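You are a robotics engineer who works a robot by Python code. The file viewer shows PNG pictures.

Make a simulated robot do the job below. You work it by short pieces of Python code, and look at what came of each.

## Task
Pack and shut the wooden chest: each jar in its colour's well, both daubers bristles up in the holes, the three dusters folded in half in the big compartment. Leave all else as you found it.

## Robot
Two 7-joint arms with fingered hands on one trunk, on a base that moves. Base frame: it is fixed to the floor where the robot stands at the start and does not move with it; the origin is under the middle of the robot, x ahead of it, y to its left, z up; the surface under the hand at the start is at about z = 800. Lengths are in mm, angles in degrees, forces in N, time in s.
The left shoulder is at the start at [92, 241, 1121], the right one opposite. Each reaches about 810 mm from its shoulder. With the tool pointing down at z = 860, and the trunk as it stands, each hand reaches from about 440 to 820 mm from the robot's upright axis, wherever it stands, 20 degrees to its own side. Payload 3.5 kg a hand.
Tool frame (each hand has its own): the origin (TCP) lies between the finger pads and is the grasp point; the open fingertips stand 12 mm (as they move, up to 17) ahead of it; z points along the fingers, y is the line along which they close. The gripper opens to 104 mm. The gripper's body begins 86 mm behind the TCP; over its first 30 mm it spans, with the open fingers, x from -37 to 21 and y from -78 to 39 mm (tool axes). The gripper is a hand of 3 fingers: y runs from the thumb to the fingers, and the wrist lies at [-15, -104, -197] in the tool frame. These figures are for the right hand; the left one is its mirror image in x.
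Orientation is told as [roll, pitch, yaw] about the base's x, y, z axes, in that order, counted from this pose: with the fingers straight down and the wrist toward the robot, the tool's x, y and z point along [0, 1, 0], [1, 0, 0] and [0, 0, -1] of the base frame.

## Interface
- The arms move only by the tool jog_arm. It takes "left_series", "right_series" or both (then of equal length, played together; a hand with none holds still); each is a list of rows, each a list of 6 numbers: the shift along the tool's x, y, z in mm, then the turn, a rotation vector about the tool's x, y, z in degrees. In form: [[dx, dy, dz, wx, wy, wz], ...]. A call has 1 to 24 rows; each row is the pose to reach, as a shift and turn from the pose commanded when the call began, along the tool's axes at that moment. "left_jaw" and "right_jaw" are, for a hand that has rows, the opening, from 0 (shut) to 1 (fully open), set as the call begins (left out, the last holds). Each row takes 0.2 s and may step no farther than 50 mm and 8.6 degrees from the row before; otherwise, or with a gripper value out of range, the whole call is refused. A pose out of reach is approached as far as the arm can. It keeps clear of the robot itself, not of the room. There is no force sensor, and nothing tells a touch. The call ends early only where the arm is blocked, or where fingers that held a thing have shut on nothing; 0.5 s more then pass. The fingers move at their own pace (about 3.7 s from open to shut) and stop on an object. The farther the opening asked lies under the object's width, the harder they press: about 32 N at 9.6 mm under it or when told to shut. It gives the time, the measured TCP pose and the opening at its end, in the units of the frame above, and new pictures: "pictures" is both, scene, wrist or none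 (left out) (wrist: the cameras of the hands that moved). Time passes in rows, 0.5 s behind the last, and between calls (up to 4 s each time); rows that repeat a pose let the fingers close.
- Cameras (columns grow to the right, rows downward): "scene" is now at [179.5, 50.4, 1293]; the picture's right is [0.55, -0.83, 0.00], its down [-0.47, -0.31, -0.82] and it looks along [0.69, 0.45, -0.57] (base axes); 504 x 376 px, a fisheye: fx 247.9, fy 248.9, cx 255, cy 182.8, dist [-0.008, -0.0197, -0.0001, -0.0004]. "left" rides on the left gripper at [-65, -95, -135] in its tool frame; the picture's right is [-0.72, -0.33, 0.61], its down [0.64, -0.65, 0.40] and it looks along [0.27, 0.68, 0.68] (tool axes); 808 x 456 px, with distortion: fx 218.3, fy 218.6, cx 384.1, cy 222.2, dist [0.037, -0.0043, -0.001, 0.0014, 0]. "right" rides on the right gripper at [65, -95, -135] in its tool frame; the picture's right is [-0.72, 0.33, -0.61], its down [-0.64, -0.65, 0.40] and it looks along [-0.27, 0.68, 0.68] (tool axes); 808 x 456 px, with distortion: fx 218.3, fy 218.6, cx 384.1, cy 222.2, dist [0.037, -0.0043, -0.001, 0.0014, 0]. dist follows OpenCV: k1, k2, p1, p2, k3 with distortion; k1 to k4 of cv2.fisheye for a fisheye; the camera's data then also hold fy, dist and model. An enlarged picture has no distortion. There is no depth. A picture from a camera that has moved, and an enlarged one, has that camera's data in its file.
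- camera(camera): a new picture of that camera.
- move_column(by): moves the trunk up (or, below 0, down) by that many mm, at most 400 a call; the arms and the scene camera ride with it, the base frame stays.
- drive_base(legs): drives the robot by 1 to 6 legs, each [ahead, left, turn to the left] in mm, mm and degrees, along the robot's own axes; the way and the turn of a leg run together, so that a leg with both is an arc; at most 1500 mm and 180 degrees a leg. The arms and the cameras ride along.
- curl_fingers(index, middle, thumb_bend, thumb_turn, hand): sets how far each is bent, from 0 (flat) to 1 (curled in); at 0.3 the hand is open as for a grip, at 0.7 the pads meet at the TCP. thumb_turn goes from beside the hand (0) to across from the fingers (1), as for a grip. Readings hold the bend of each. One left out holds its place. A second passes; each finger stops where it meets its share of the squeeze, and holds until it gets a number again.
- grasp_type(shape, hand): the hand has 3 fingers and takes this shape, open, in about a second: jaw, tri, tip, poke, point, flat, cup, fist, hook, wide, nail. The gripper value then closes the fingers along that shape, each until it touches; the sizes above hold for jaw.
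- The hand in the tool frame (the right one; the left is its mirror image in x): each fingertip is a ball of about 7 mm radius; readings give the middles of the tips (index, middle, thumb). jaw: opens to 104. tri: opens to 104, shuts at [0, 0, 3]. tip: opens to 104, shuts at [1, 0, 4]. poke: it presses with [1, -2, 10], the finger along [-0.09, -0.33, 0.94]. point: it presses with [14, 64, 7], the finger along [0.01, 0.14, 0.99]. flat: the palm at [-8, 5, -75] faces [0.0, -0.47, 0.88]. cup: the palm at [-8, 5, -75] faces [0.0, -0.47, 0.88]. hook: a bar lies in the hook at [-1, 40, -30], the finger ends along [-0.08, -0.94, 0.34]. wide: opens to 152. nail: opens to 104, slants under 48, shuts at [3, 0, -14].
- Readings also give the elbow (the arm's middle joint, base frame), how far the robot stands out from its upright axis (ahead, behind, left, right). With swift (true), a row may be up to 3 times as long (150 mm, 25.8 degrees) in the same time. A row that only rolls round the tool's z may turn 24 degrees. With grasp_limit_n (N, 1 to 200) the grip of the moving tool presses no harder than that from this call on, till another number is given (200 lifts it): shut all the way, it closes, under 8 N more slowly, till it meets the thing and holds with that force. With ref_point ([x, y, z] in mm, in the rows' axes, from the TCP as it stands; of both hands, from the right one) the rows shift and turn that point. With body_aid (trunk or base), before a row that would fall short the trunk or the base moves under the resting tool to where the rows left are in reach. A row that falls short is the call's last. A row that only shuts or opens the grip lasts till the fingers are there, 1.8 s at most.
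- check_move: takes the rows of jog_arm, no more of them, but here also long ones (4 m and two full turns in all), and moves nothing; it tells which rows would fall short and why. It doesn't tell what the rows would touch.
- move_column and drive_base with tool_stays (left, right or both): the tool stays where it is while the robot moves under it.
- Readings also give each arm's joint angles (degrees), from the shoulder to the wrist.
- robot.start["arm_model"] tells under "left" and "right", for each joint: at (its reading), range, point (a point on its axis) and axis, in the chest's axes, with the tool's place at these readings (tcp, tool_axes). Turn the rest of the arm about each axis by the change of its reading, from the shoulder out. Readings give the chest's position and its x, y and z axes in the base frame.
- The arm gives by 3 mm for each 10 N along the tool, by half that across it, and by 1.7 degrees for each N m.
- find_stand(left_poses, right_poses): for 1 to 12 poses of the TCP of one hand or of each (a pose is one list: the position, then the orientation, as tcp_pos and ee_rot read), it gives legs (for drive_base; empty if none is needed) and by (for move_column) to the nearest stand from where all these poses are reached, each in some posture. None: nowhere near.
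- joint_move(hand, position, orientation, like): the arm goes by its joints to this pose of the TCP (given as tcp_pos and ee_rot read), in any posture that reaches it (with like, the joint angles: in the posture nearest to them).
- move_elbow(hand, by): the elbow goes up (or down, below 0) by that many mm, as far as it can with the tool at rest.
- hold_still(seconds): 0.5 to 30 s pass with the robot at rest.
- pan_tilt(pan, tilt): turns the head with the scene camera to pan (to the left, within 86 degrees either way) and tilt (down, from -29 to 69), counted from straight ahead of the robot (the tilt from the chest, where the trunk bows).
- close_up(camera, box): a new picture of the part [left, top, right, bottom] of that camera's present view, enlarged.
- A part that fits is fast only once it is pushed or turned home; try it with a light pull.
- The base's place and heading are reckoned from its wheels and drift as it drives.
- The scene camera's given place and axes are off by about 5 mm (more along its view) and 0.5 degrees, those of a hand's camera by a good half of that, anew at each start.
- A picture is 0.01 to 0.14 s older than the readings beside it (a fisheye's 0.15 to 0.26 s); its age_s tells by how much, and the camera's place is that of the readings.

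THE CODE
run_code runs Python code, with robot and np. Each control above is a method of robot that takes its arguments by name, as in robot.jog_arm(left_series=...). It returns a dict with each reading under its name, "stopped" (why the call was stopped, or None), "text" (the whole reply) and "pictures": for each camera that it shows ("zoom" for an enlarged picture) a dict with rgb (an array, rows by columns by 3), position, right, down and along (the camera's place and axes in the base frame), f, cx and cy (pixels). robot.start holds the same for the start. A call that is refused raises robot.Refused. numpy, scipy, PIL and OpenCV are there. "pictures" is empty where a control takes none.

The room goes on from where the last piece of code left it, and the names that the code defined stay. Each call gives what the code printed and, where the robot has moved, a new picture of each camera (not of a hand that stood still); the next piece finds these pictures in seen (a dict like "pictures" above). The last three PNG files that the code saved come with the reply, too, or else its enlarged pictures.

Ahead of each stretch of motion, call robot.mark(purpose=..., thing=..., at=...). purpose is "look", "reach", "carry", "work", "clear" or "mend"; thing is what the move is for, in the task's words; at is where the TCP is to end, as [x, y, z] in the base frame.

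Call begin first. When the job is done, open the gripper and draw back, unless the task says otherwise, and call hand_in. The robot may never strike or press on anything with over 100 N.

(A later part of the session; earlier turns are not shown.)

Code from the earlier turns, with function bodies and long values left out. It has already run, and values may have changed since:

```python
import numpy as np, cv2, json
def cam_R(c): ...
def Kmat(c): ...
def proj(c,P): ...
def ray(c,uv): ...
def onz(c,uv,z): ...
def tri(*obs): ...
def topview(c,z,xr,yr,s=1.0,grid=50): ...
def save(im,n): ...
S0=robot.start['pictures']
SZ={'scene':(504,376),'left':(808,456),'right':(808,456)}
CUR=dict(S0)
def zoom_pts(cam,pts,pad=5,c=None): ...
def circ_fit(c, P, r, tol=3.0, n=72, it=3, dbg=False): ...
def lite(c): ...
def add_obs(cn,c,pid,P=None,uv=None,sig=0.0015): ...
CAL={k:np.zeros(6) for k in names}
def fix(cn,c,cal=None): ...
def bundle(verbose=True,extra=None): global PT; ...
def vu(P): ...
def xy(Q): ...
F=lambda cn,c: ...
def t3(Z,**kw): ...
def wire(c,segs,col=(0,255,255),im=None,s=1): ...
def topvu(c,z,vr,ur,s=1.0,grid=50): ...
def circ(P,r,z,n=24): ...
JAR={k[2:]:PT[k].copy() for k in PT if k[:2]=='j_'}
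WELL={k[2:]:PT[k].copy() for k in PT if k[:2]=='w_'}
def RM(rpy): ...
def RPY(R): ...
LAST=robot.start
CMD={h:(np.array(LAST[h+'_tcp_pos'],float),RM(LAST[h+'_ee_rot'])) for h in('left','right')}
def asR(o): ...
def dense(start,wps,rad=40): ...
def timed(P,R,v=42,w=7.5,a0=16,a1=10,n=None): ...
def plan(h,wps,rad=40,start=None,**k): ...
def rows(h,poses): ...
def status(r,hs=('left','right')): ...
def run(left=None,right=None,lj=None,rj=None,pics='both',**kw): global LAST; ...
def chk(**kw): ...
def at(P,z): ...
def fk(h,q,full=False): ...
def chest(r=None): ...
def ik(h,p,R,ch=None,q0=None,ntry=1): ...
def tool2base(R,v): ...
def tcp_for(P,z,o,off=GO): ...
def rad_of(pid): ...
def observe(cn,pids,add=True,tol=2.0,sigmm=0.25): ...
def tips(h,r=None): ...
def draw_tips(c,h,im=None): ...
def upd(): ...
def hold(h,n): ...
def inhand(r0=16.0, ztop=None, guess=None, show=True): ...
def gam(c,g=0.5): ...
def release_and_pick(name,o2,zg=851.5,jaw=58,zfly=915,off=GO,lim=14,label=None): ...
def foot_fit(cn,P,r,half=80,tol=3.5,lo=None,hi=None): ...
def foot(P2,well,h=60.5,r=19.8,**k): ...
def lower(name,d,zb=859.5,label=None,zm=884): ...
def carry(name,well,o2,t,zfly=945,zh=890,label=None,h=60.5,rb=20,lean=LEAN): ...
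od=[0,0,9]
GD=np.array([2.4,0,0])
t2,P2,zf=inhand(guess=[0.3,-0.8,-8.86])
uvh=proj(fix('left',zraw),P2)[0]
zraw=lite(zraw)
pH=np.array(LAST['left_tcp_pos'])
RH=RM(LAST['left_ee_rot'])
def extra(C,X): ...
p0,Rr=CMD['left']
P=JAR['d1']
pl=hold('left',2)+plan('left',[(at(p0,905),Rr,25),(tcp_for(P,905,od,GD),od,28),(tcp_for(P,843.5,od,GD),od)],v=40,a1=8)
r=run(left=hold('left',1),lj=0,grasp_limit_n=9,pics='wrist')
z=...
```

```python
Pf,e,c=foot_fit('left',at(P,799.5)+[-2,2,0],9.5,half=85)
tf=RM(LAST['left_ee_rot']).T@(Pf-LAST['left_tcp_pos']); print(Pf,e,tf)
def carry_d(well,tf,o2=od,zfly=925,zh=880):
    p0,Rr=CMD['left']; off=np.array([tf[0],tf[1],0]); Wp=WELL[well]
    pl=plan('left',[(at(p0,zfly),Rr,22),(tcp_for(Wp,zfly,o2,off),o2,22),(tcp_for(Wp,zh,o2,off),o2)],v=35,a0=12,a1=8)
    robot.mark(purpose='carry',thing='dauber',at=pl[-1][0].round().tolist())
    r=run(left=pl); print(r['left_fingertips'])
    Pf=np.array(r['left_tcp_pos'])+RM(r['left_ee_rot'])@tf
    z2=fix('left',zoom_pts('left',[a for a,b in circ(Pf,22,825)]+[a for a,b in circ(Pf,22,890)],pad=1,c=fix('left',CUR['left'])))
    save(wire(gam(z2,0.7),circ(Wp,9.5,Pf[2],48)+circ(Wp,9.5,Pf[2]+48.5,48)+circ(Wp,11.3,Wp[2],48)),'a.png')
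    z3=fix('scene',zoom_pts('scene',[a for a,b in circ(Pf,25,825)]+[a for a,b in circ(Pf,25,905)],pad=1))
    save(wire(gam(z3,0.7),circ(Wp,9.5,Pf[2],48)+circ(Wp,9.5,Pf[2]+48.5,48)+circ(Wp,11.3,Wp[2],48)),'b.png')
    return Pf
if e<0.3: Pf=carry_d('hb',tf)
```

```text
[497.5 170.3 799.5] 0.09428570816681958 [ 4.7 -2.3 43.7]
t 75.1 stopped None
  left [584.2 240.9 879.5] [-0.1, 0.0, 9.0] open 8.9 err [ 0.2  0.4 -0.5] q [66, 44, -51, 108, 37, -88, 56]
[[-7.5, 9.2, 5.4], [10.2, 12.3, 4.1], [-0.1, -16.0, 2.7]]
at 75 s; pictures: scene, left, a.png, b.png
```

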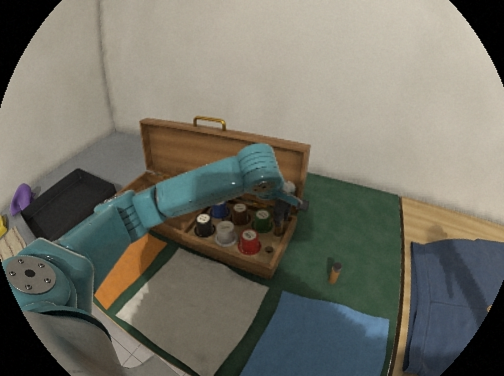

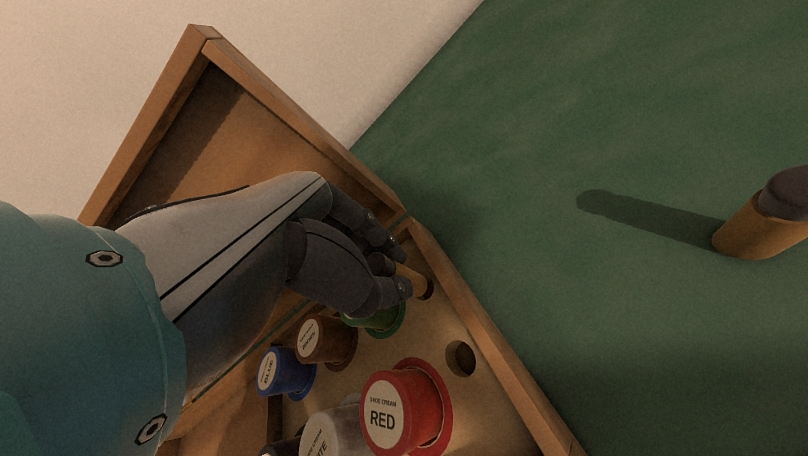

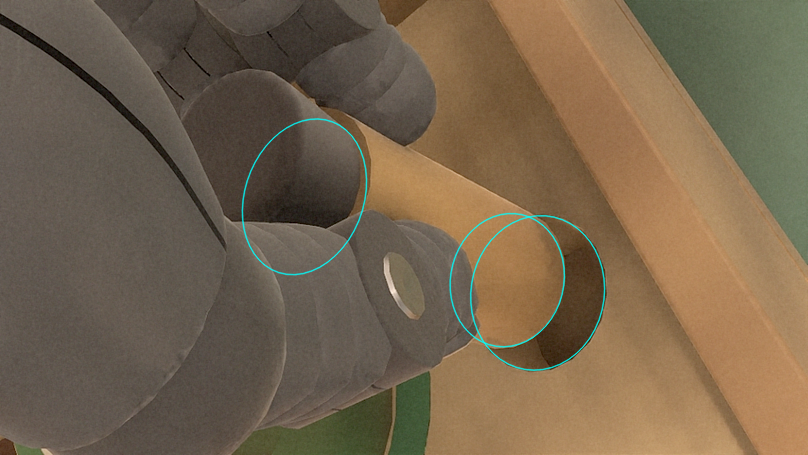

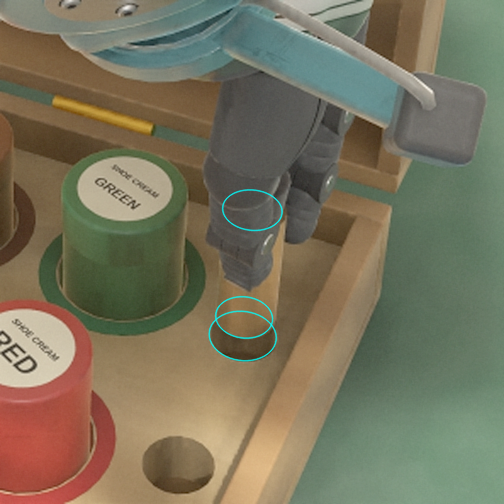

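```python
def foot2(Pf,well,r=9.5):
    A,e1,c1=foot_fit('left',Pf,r,half=80,tol=2.0); B,e2,c2=foot_fit('scene',Pf,r,half=85,tol=2.0)
    X,e=tri((c1,proj(c1,A)[0]),(c2,proj(c2,B)[0]))
    print('left',A,e1,'scene',B,e2,'tri',X,e,'hole',WELL[well])
    save(wire(gam(c1,0.7),circ(A,r,A[2],48)),'a.png'); save(wire(gam(c2,0.7),circ(B,r,B[2],48)+circ(WELL[well],11.3,WELL[well][2],48),(255,0,255)),'b.png')
    return A,B,X
foot2(Pf,'hb')
observe('scene',['w_hf'],add=False); observe('left',['w_hf'],add=False)
```

```text
left [581.  244.5 835.8] 0.10707956492248538 scene [581.1 244.  835.8] 0.14085142696224207 tri [580.7 244.  836.3] [0.2, 0.2] hole [581.  244.8 827. ]
scene w_hf [521.8 234.7 827.1] d [ 0.1 -0.4] r 11.4 e 0.07
left w_hf [521.5 235.  827.1] d [-0.2 -0.2] r 11.45 e 0.07
at 75 s; pictures: a.png, b.png
```

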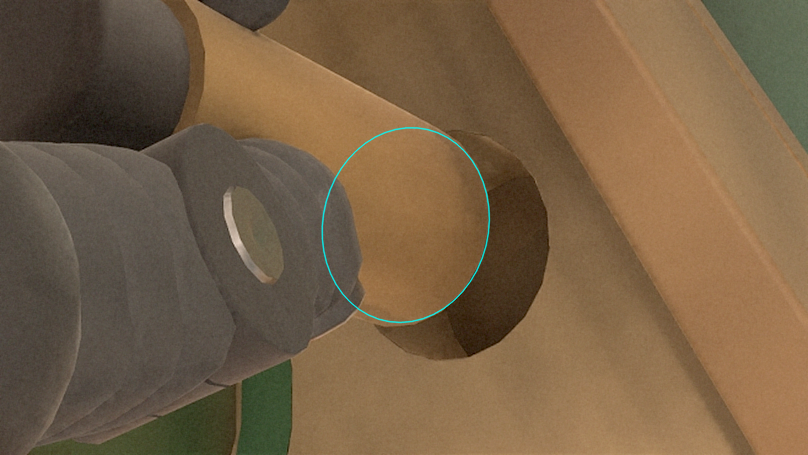

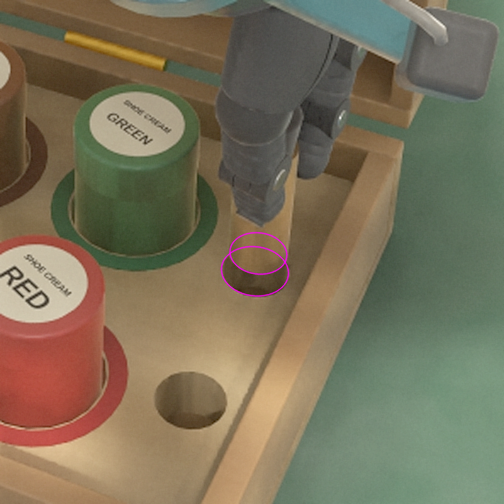

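```python
def lower_d(d,zb=851.5):
    p0,Rr=CMD['left']; p1=p0+[d[0],d[1],0]
    pl=plan('left',[(at(p1,874),Rr,3),(at(p1,zb),Rr)],v=8,a0=5,a1=3)
    robot.mark(purpose='carry',thing='dauber',at=pl[-1][0].round().tolist())
    r=run(left=pl); print(r['left_fingertips'])
    Pf=np.array(r['left_tcp_pos'])
    z2=fix('left',zoom_pts('left',[a for a,b in circ(Pf,25,820)]+[a for a,b in circ(Pf,25,870)],pad=1,c=fix('left',CUR['left'])))
    save(gam(z2,0.7)['rgb'],'a.png')
    z3=fix('scene',zoom_pts('scene',[a for a,b in circ(Pf,30,815)]+[a for a,b in circ(Pf,30,885)],pad=1))
    save(gam(z3,0.7)['rgb'],'b.png')
lower_d((0,0.7))
```

```text
t 76.6 stopped None
  left [584.1 241.3 851.3] [-0.1, 0.0, 9.0] open 7.8 err [ 0.1  0.1 -0.2] q [64, 44, -53, 107, 35, -84, 57]
[[-7.5, 9.2, 5.4], [11.5, 11.2, 4.3], [-1.2, -16.0, 3.3]]
at 77 s; pictures: scene, left, a.png, b.png
```

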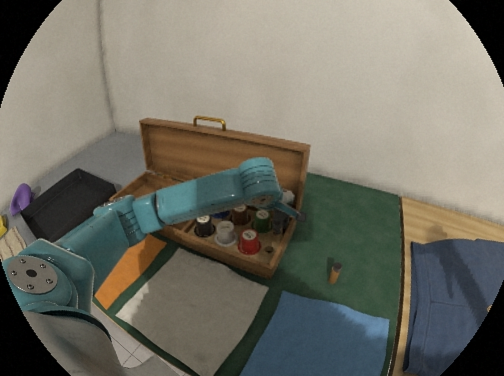

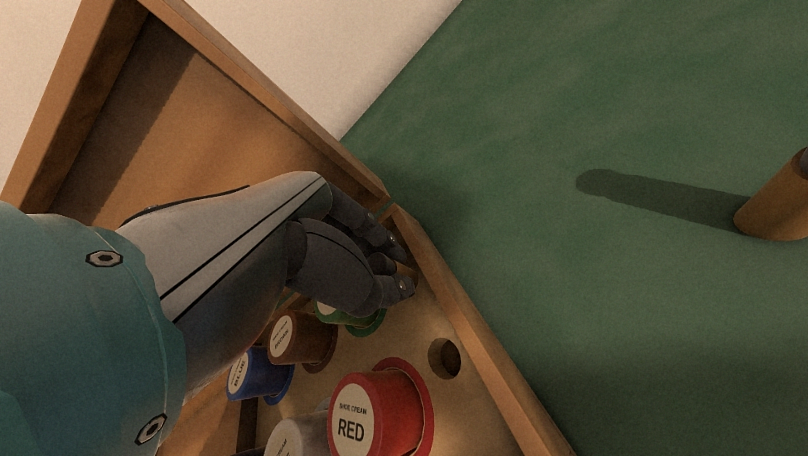

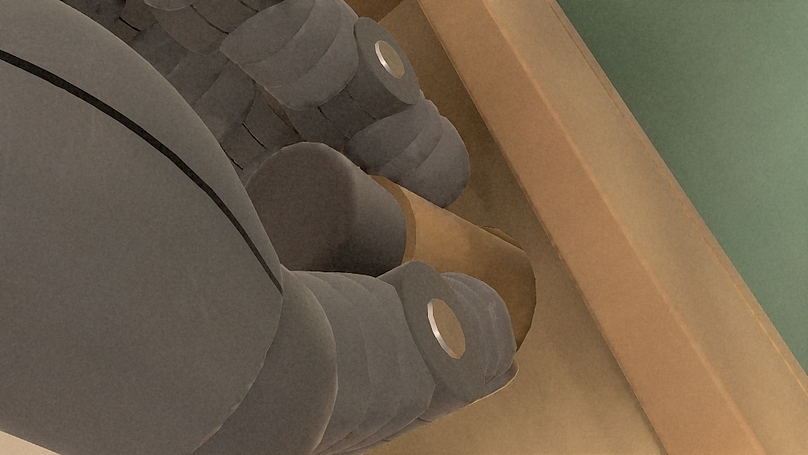

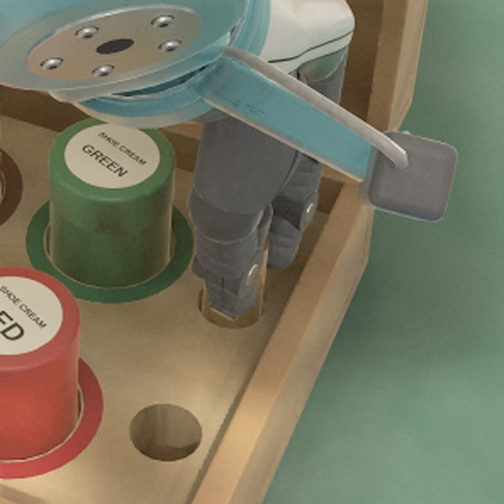

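```python
GD=np.array([3.6,-1.8,0])
p0,Rr=CMD['left']; P=JAR['d2']; od2=[0,0,0]
pl=hold('left',4)+plan('left',[(at(p0,905),Rr,22),(tcp_for(P,905,od2,GD),od2,28),(tcp_for(P,843.5,od2,GD),od2)],v=40,a1=8)
print(robot.check_move(left_series=rows('left',pl))['text'][:60])
robot.mark(purpose='reach',thing='second dauber',at=pl[-1][0].round().tolist())
r=run(left=pl,lj=36,pics='wrist')
Pf,e,c=foot_fit('left',at(P,799.5),9.5,half=85); print(Pf,e,P)
if not r['stopped'] and np.linalg.norm(Pf[:2]-P[:2])<2:
    r=run(left=hold('left',1),lj=0,grasp_limit_n=9,pics='wrist'); print(r['left_fingertips'])
    Pf,e,c=foot_fit('left',at(P,799.5),9.5,half=85)
    tf=RM(LAST['left_ee_rot']).T@(Pf-LAST['left_tcp_pos']); print(Pf,e,tf)
    if e<0.3 and np.linalg.norm(tf[:2]-GD[:2])<3:
        Pf=carry_d('hf',tf); foot2(Pf,'hf')
```

```text
every row is in reach
left fingertips at the last pose, as n
t 80.9 stopped None
  left [537.2  62.7 843. ] [0.3, 0.1, 0.0] open 37.0 err [-0.2 -0.2 -0.5] q [67, 22, -65, 108, 26, -96, 67]
[535.7  66.2 799.5] 0.09074119450262152 [535.6  66.5 860.8]
t 82.8 stopped None
  left [537.2  62.7 843.3] [0.2, 0.0, 0.0] open 12.2 err [-0.2 -0.2 -0.2] q [67, 22, -65, 108, 26, -96, 67]
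[[-6.4, 9.5, 3.3], [10.8, 11.7, 4.3], [-1.4, -15.3, 3.3]]
[536.   65.1 799.5] 0.09658763547227789 [ 2.3 -1.2 43.8]
t 85.7 stopped None
  left [523.3 233.6 879.9] [-0.1, 0.0, 9.0] open 10.3 err [-0.   0.5 -0.1] q [61, 49, -50, 123, 37, -94, 64]
[[-6.4, 9.5, 3.3], [12.9, 11.1, 4.1], [-1.4, -15.3, 3.3]]
left [521.9 237.2 836.1] 0.07949901598558196 scene [522.2 236.9 836.1] 0.2136943972829748 tri [521.3 236.5 837.4] [0.1, 0.1] hole [521.7 235.2 827.1]
at 86 s; pictures: scene, left, a.png, b.png
```

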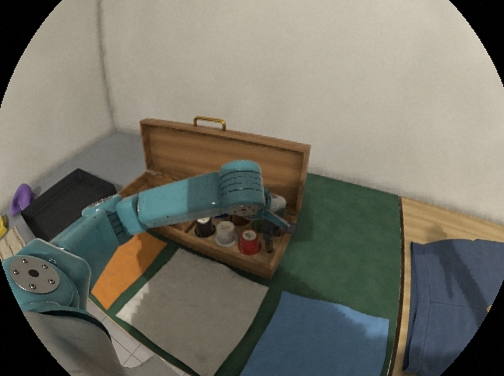

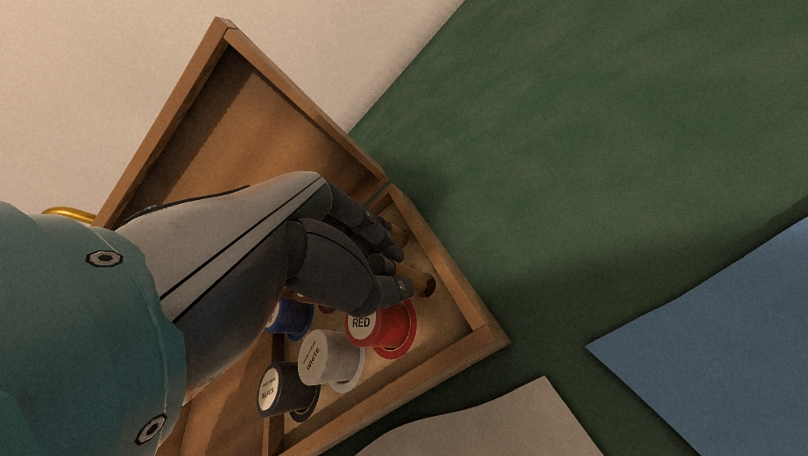

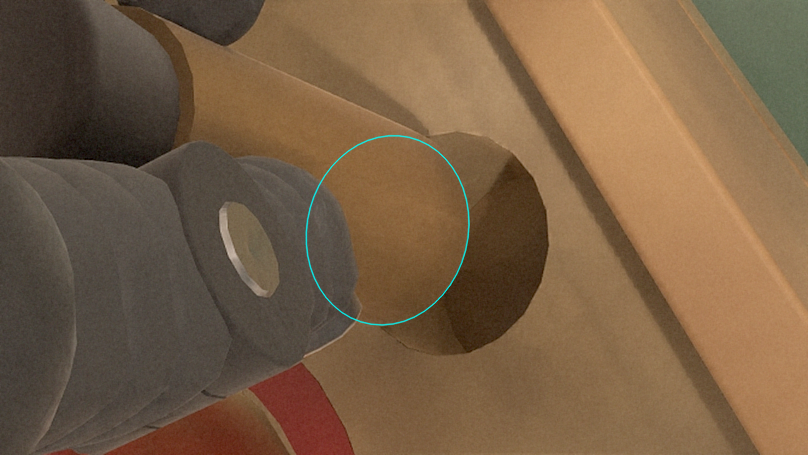

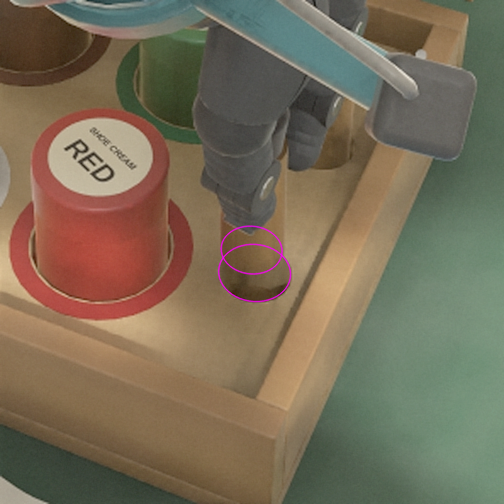

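```python
lower_d((-0.1,-1.5))
```

```text
t 87.3 stopped None
  left [523.1 231.3 851.4] [-0.1, -0.1, 9.0] open 10.3 err [-0.1 -0.3 -0.1] q [58, 49, -52, 122, 33, -91, 64]
[[-6.4, 9.5, 3.3], [12.9, 11.1, 4.1], [-0.3, -16.0, 3.4]]
at 87 s; pictures: scene, left, a.png, b.png
```

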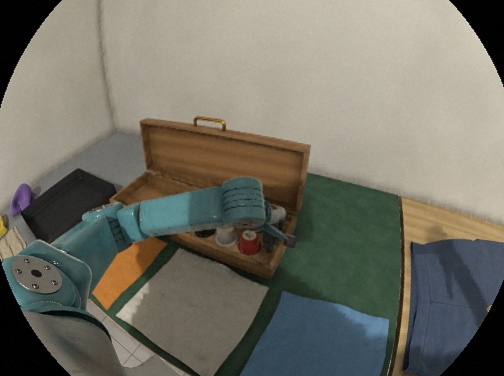

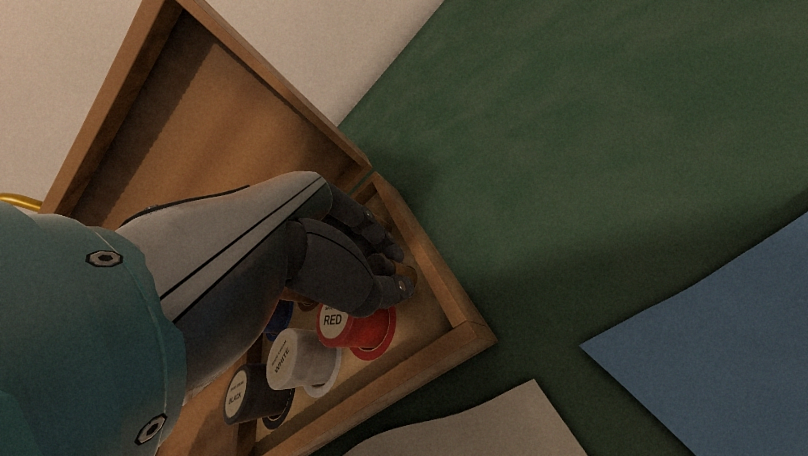

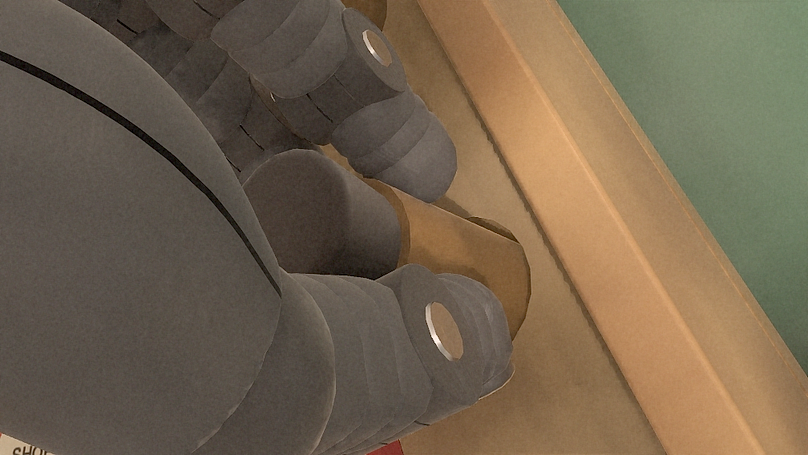

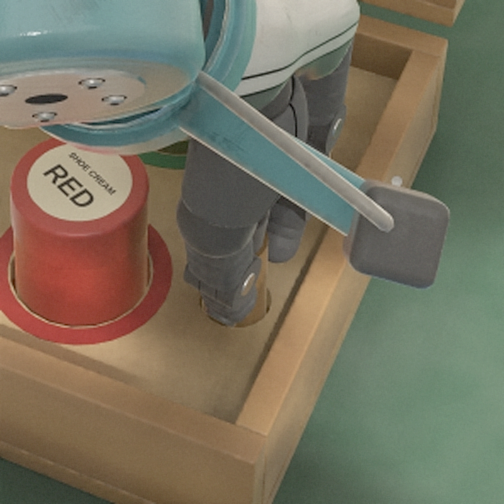

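```python
c=fix('scene',S0['scene'])
save(np.vstack([topvu(c,800,(-200,1000),(-600,1800),0.4,200),topvu(c,0,(-200,1000),(-600,1800),0.4,200)]),'a.png')
cr=fix('right',robot.camera(camera='right')['pictures']['right'])
save(np.hstack([topvu(cr,800,(-200,900),(-900,300),0.45,100),topvu(cr,100,(-200,900),(-900,300),0.45,100)]),'b.png')
print(LAST['stands out'],LAST['trunk travel left (down, up)'],LAST['chest position'])
for x,z in[(420,808),(450,808),(480,808),(480,960),(600,960),(720,830),(750,830),(780,830)]:
    for yw in(0,-15):
        q,e,m,j,el=ik('left',[x,108,z],[0,0,yw]); print(x,z,yw,q.round(),round(e,1),round(m),j,el)
```

```text
[570.0, 240.0, 520.0, 600.0] [-219.0, 535.0] [72.4, -0.0, 1125.3]
420 808 0 [ 70.  38. -85. 135.  24. -98.  89.] 0.0 9 3 [310.6 402.4 987.7]
420 808 -15 [ 60.  42. -74. 135.  24. -88.  68.] 0.0 9 3 [277.7 423.1 966.4]
450 808 0 [ 75.  38. -88. 129.  28. -92.  89.] 0.0 15 3 [ 321.5  402.  1006.9]
450 808 -15 [ 62.  41. -73. 130.  27. -84.  65.] 0.0 14 3 [286.5 419.6 973.2]
480 808 0 [ 71.  36. -80. 123.  27. -90.  81.] 0.0 21 3 [317.  396.4 991.4]
480 808 -15 [ 64.  40. -72. 123.  30. -81.  62.] 0.0 21 3 [294.3 413.5 976.5]
480 960 0 [100.  37. -81. 127.  57. -96.  86.] 0.0 17 3 [ 350.1  399.3 1120. ]
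480 960 -15 [ 97.  42. -77. 128.  59. -87.  69.] 0.0 16 3 [ 335.1  420.9 1107.9]
600 960 0 [ 99.  30. -80.  99.  55. -85.  67.] 0.0 30 5 [ 366.9  367.8 1114. ]
600 960 -15 [ 91.  32. -69.  99.  56. -81.  47.] 0.0 34 5 [ 359.3  378.  1083. ]
720 830 0 [ 86.  12. -77.  53.  46. -61.  47.] 0.0 35 1 [ 383.   277.7 1045.4]
720 830 -15 [ 82.  13. -67.  52.  51. -57.  23.] 0.0 36 1 [ 378.1  284.8 1031.7]
750 830 0 [ 92.   3. -88.  32.  62. -51.  38.] 0.0 26 1 [ 390.3  229.8 1069. ]
750 830 -15 [ 90.   5. -83.  29.  72. -47.  13.] 0.0 27 3 [ 389.9  236.6 1066. ]
780 830 0 [ 90.  -6. -67.  11.  50. -47.  23.] 17.1 9 3 [ 385.1  181.6 1072. ]
780 830 -15 [ 90.  -4. -64.  11.  62. -45.  -1.] 19.3 9 3 [ 387.5  194.8 1072. ]
at 87 s; pictures: a.png, b.png
```

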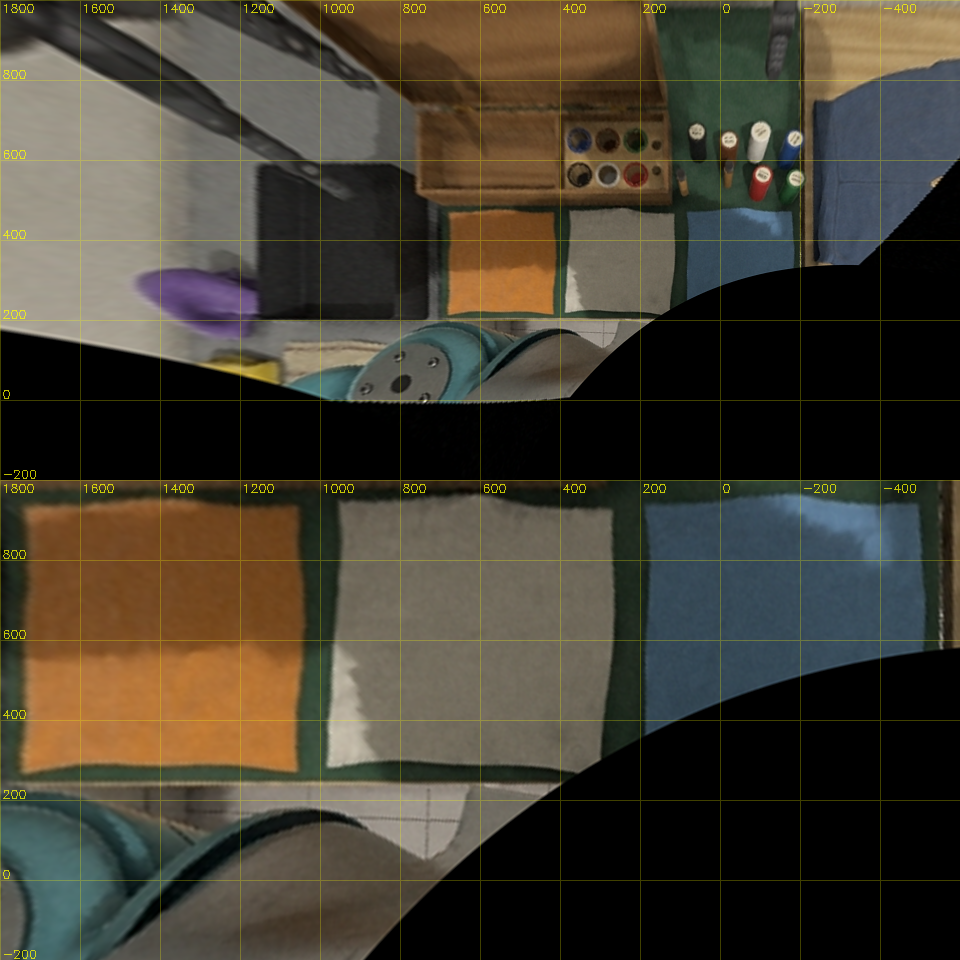

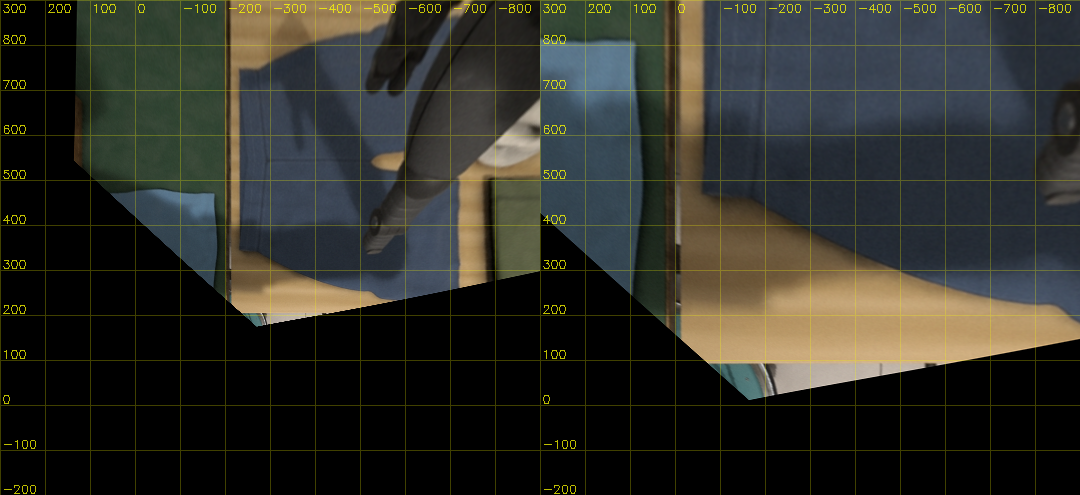

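```python
for yw in(0,8,12,16):
  for lat in(100,110):
    seqL=[([523,231,920],[0,0,9]),([470,lat,960],[0,0,-yw]),([470,lat,870],[0,0,-yw]),([470,lat,808],[0,0,-yw]),([480,lat,960],[0,0,-yw]),([620,lat,940],[0,0,-yw]),([735,lat,825],[0,0,-yw])]
    seqR=[([420,-300,1040],[0,0,5])]+[([p[0],-p[1],p[2]],[0,0,yw]) for p,_ in seqL[1:]]
    r=robot.check_move(left_series=rows('left',[(np.array(p,float),RM(o_)) for p,o_ in seqL]),right_series=rows('right',[(np.array(p,float),RM(o_)) for p,o_ in seqR]))
    print(yw,lat,r['text'][:420].split('left fingertips')[0])
```

```text
0 100 every row is in reach

0 110 every row is in reach

8 100 every row is in reach

8 110 every row is in reach

12 100 every row is in reach

12 110 every row is in reach

16 100 every row is in reach

16 110 every row is in reach
at 87 s; pictures: scene
```

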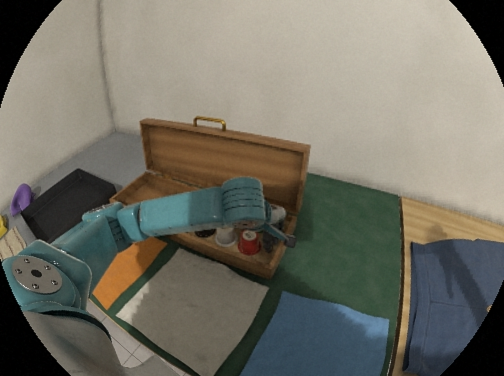

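```python
p0,Rr=CMD['left']
pl=hold('left',4)+plan('left',[(at(p0,915),Rr,30),([470,112,960],[0,0,-4])],v=35,a1=10)
pr=plan('right',[([470,-112,960],[0,0,4])],v=35,n=len(pl))
robot.mark(purpose='clear',thing='second dauber',at=pl[-1][0].round().tolist())
r=run(left=pl,right=pr,lj=34,rj=40)
z=zoom_pts('scene',[[470,200,820],[620,220,880],[600,450,880],[450,430,820]])
```

```text
t 90.4 stopped None
  left [469.8 112.1 959.5] [0.0, 0.0, -4.0] open 32.3 err [-0.2  0.1 -0.5] q [87, 36, -67, 130, 52, -103, 77]
  right [ 469.9 -112.3  959.8] [0.0, 0.1, 4.0] open 39.5 err [-0.1 -0.3 -0.2] q [107, 40, -88, 130, -120, 89, -94]
at 90 s; pictures: scene, right, left, 196_zoom.png
```

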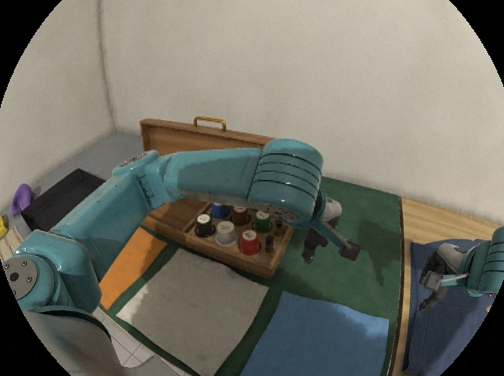

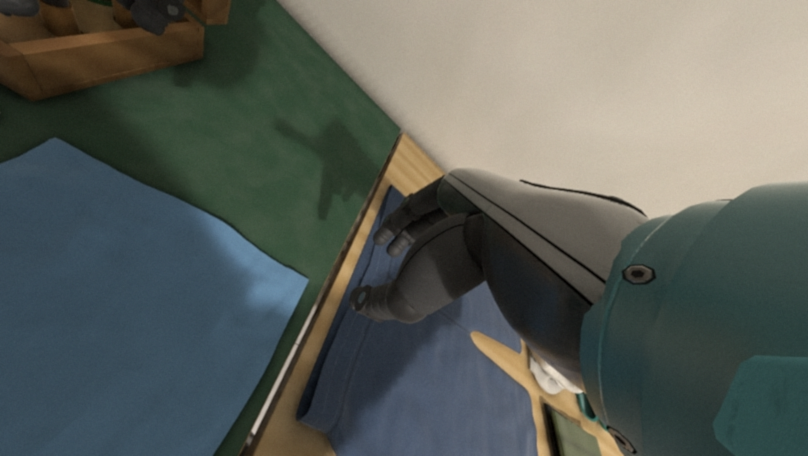

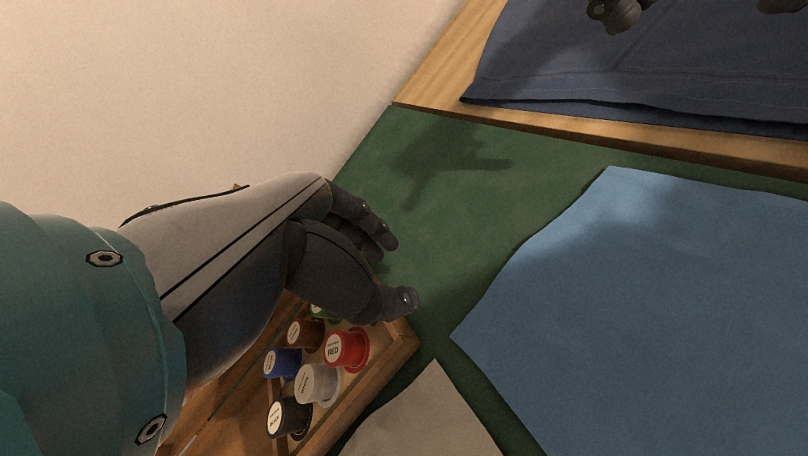

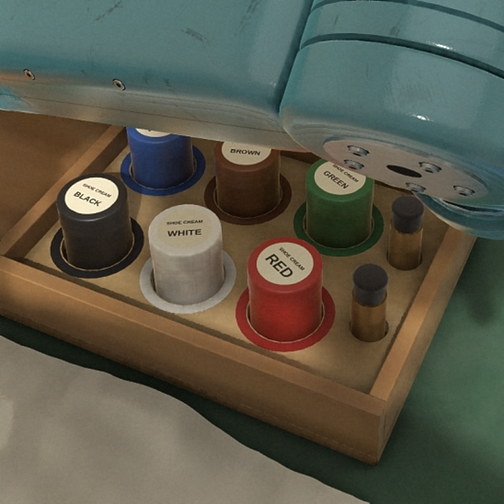

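```python
def sync(r,hs=('left','right')):
    global LAST
    LAST=r
    for h in hs: CMD[h]=(np.array(r[h+'_tcp_pos'],float),RM(r[h+'_ee_rot']))
    CUR.update({k:v for k,v in r['pictures'].items() if k in SZ})
def leg_to(x,y,hd):
    x0,y0,h0=LAST['robot x, y, heading']; d=np.radians(hd-h0); a=np.radians(h0)+d/2
    D=np.array([x-x0,y-y0]); k=1 if abs(d)<1e-6 else (d/2)/np.sin(d/2)
    return [float(k*(D[0]*np.cos(a)+D[1]*np.sin(a))),float(k*(-D[0]*np.sin(a)+D[1]*np.cos(a))),float(hd-h0)]
g=xy([-120,-48,0]); lg=leg_to(g[0],g[1],9.03); print(lg)
robot.mark(purpose='reach',thing='blue duster',at=xy([350,64,960]).round().tolist())
r=robot.drive_base(legs=[lg]); sync(r); status(r); print(r['robot x, y, heading'],r['stands out'])
robot.mark(purpose='look',thing='floor beside the side table',at=CMD['left'][0].round().tolist())
r=robot.pan_tilt(pan=45,tilt=55); sync(r); print(r['head pan, tilt'])
c=fix('scene',CUR['scene'])
save(np.vstack([topvu(c,800,(-400,800),(-600,1800),0.4,200),topvu(c,0,(-400,800),(-600,1800),0.4,200)]),'a.png')
```

```text
[-113.57658339412795, -55.03533806135227, 9.03]
t 91.9 stopped None
  left [340.  122.7 959.9] [0.0, 0.0, 4.9] open 32.3 err [0. 0. 0.] q [87, 36, -66, 130, 52, -103, 76]
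  right [374.4 -99.2 960.3] [0.0, 0.0, 12.9] open 39.5 err [0. 0. 0.] q [107, 40, -88, 130, -120, 89, -94]
[-104.4, -62.0, 8.9] [530.0, 240.0, 470.0, 470.0]
[44.9, 55.0]
at 93 s; pictures: scene, right, left, a.png
```

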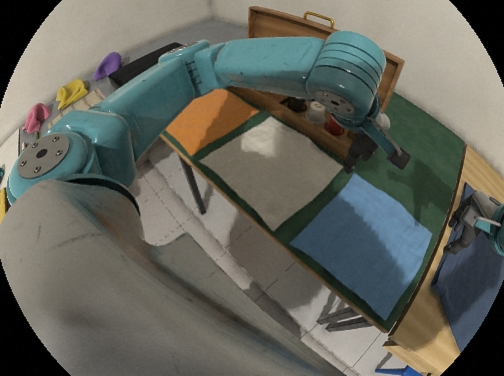

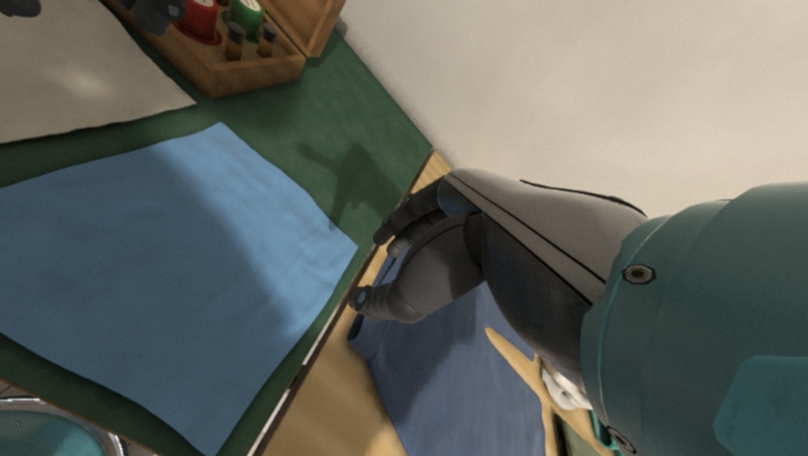

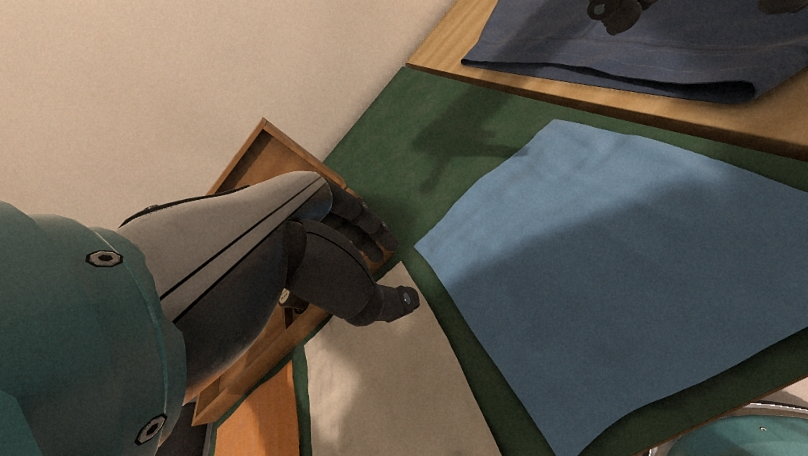

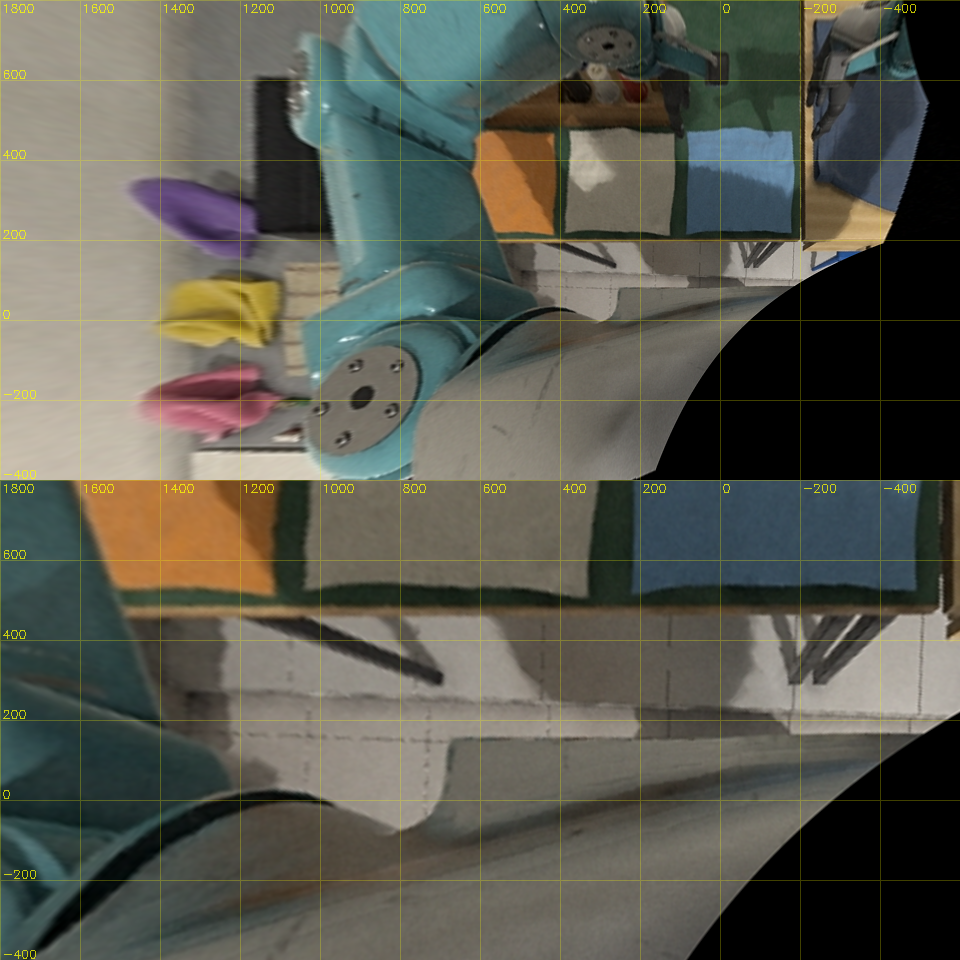

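```python
z=robot.close_up(camera='scene',box=[110,110,230,240])['pictures']['zoom']; save(z['rgb'],'c.png')
zb=zoom_pts('scene',[xy([200,-200,800]),xy([490,-200,800]),xy([490,110,800]),xy([200,110,800])])
ims=[topvu(fix('scene',zb),800.5,(190,500),(-210,110),1.5,50)]
for cn in('left','right'): ims.append(topvu(fix(cn,CUR[cn]),800.5,(190,500),(-210,110),1.5,50))
save(np.hstack(ims),'a.png')
save(np.hstack([topvu(fix('left',S0['left']),800,(150,700),(550,1000),1.2,50),topvu(fix('scene',S0['scene']),800,(150,700),(550,1000),1.2,50)]),'b.png')
```

```text
at 93 s; pictures: c.png, a.png, b.png
```

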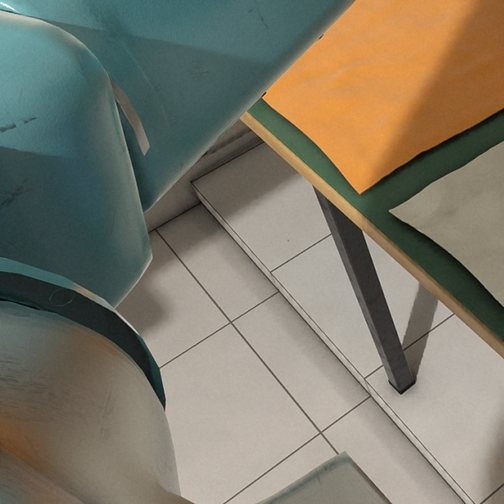

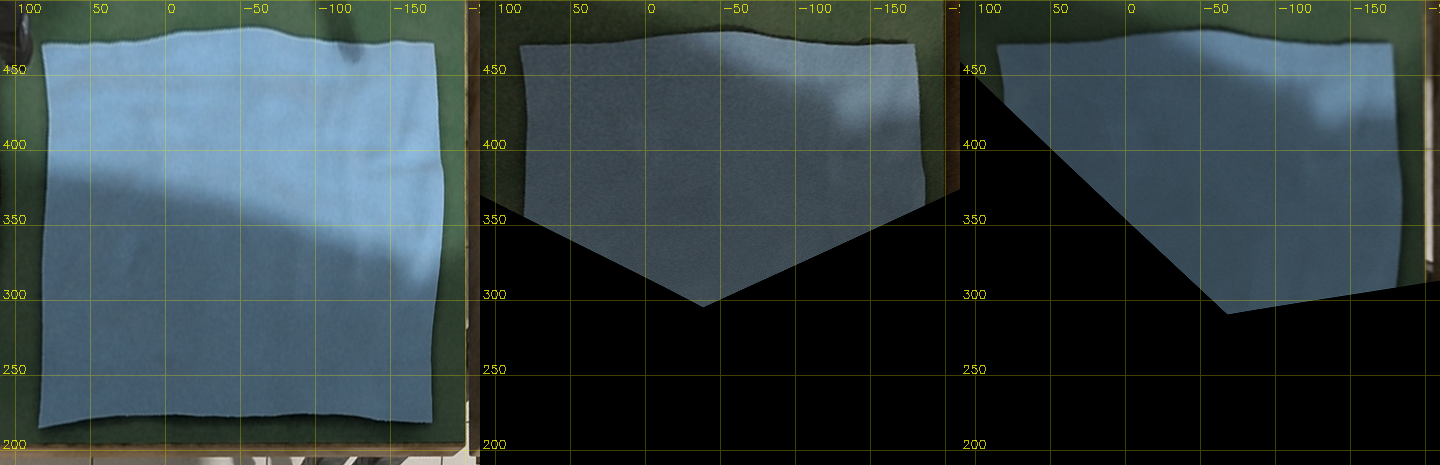

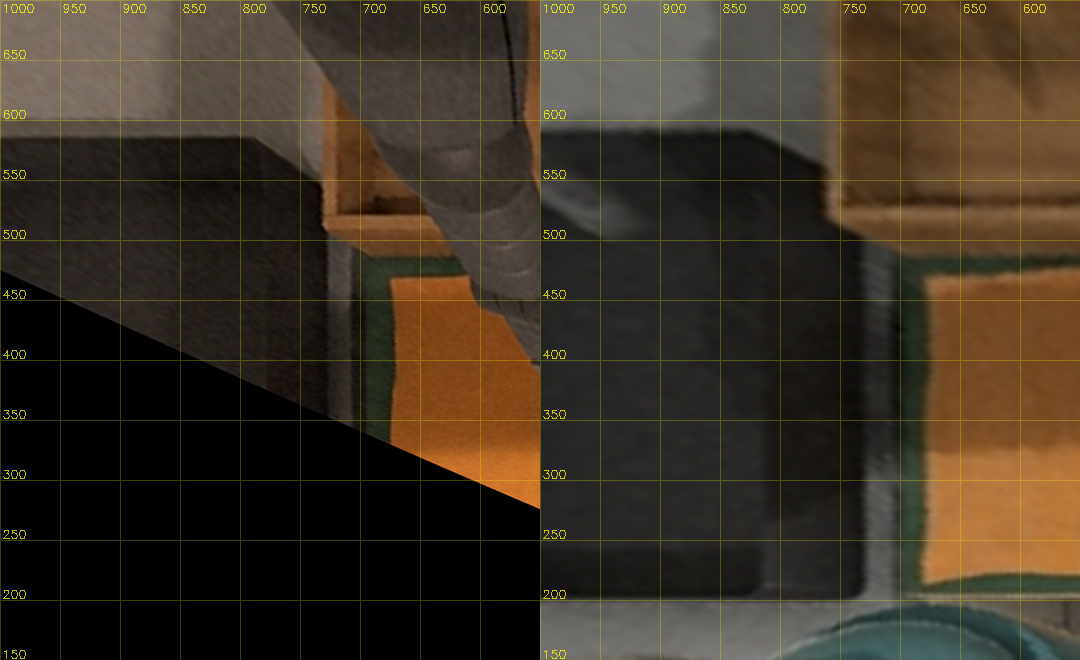

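```python
robot.mark(purpose='look',thing='blue duster',at=CMD['left'][0].round().tolist())
r=robot.pan_tilt(pan=5,tilt=50); sync(r)
HD=9.03
def both(wl,wr,**k):
    pl=plan('left',wl,**k); pr=plan('right',wr,**k); n=max(len(pl),len(pr)); k=dict(k); k['n']=n
    return plan('left',wl,**k),plan('right',wr,**k)
def pair(v,u,z,half=108,pitch=0,toe=2,hd=None):
    hd=HD if hd is None else hd
    return (xy([v,u+half,z]),[0,pitch,hd-toe]),(xy([v,u-half,z]),[0,pitch,hd+toe])
def pairs(seq,**k):
    L=[];Rr=[]
    for s in seq:
        a,b=pair(*s[:3],**(s[3] if len(s)>3 else {})); rad=s[4:] 
        L.append(a+tuple(rad)); Rr.append(b+tuple(rad))
    return both(L,Rr,**k)
pl,pr=pairs([(347,-49,850),(347,-49,811.5)],v=30,a1=4)
print(len(pl),[round(p[0][2]) for p in pl])
robot.mark(purpose='reach',thing='blue duster',at=pl[-1][0].round().tolist())
r=run(left=pl,right=pr,lj=42,rj=42)
print(r['left_fingertips'],r['right_fingertips'])
def handzoom(h,f,rad=45,g=0.8):
    P=np.array(LAST[h+'_tcp_pos']); z=fix(h,zoom_pts(h,[a for a,b in circ(P,rad,P[2]-15)]+[a for a,b in circ(P,rad,P[2]+15)],pad=1,c=fix(h,CUR[h]))); save(gam(z,g)['rgb'],f); return z
handzoom('left','a.png'); handzoom('right','b.png')
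```

```text
10 [952, 929, 902, 878, 858, 842, 829, 819, 814, 812]
t 97.0 stopped None
  left [334.  112.7 812.7] [0.1, 0.1, 6.9] open 41.4 err [ 0.6 -0.   1.2] q [70, 37, -81, 126, 27, -92, 82]
  right [ 367.1 -100.3  812.7] [0.0, 0.1, 11.2] open 41.2 err [-0.2  0.3  1.2] q [90, 38, -102, 127, -146, 82, -85]
[[-5.5, 27.8, 4.1], [10.3, 27.6, 4.5], [-0.5, -29.3, 3.1]] [[6.1, 27.3, 3.7], [-11.3, 28.3, 4.1], [-0.1, -29.0, 3.1]]
at 97 s; pictures: scene, right, left, a.png, b.png
```

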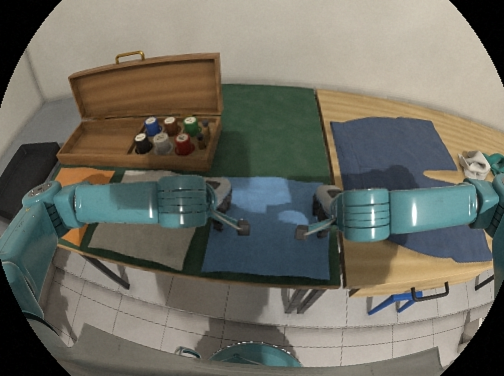

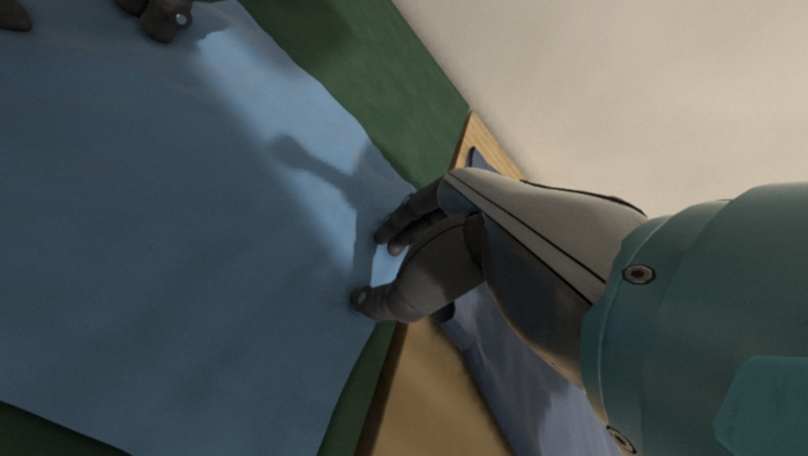

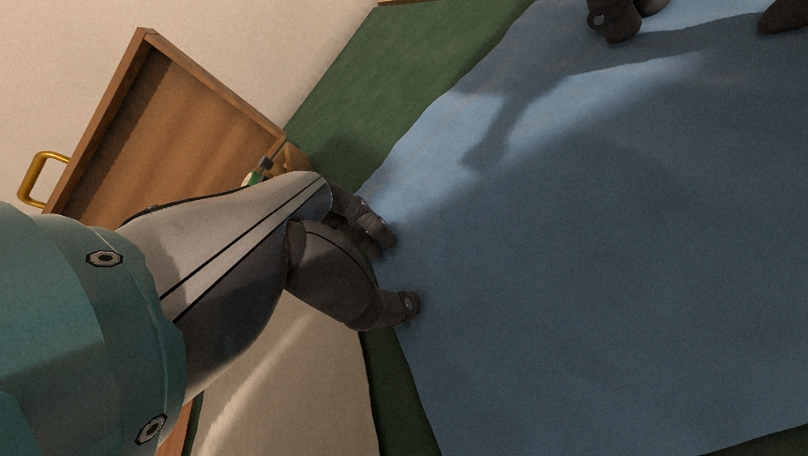

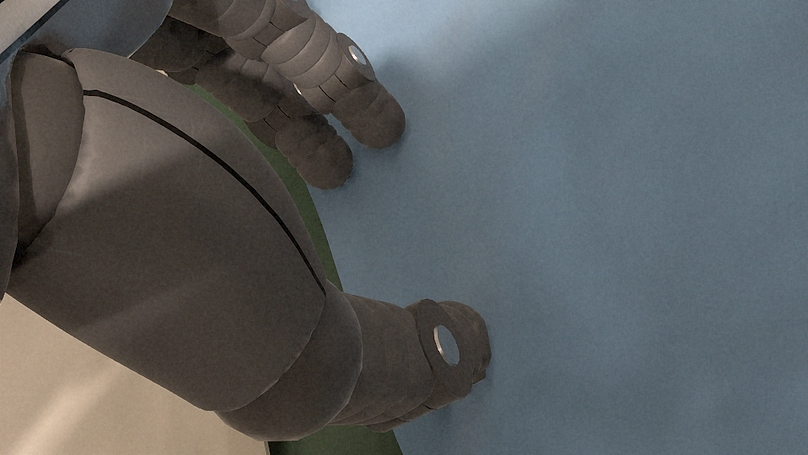

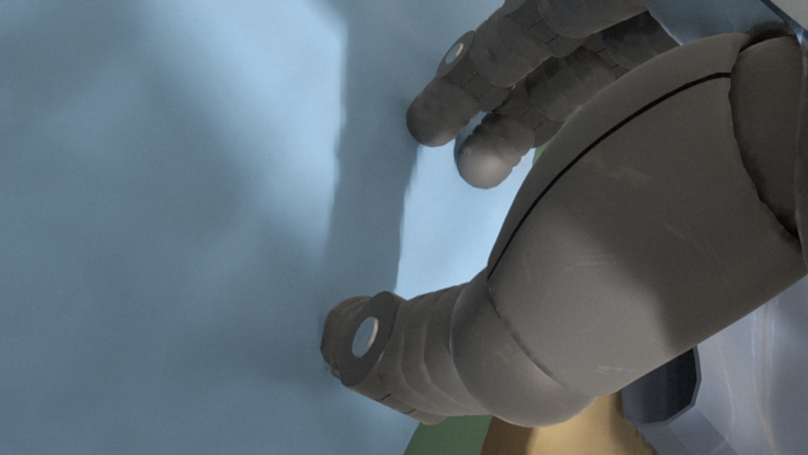

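```python
robot.mark(purpose='work',thing='blue duster',at=CMD['left'][0].round().tolist())
r=run(left=hold('left',1),right=hold('right',1),lj=0,rj=0,grasp_limit_n=25)
print(r['left_fingertips'],r['right_fingertips'])
handzoom('left','a.png'); handzoom('right','b.png')
zb=zoom_pts('scene',[xy([200,-200,800]),xy([490,-200,800]),xy([490,110,800]),xy([200,110,800])]); save(topvu(fix('scene',zb),800.5,(190,500),(-210,110),2,50),'c.png')
```

```text
t 100.6 stopped None
  left [334.5 113.  811.9] [0.0, -0.1, 7.0] open 0.0 err [1.1 0.3 0.4] q [70, 37, -81, 126, 27, -92, 82]
  right [ 367.1 -100.4  811.4] [-0.1, 0.1, 11.2] open 0.0 err [-0.2  0.2 -0.1] q [90, 38, -102, 127, -147, 82, -85]
[[-6.0, 0.1, 2.8], [12.0, -1.6, 2.2], [2.3, -2.9, 0.7]] [[5.8, -3.8, 2.0], [-8.9, 0.2, 1.1], [-1.9, -7.7, 0.8]]
at 102 s; pictures: scene, right, left, a.png, b.png, c.png
```

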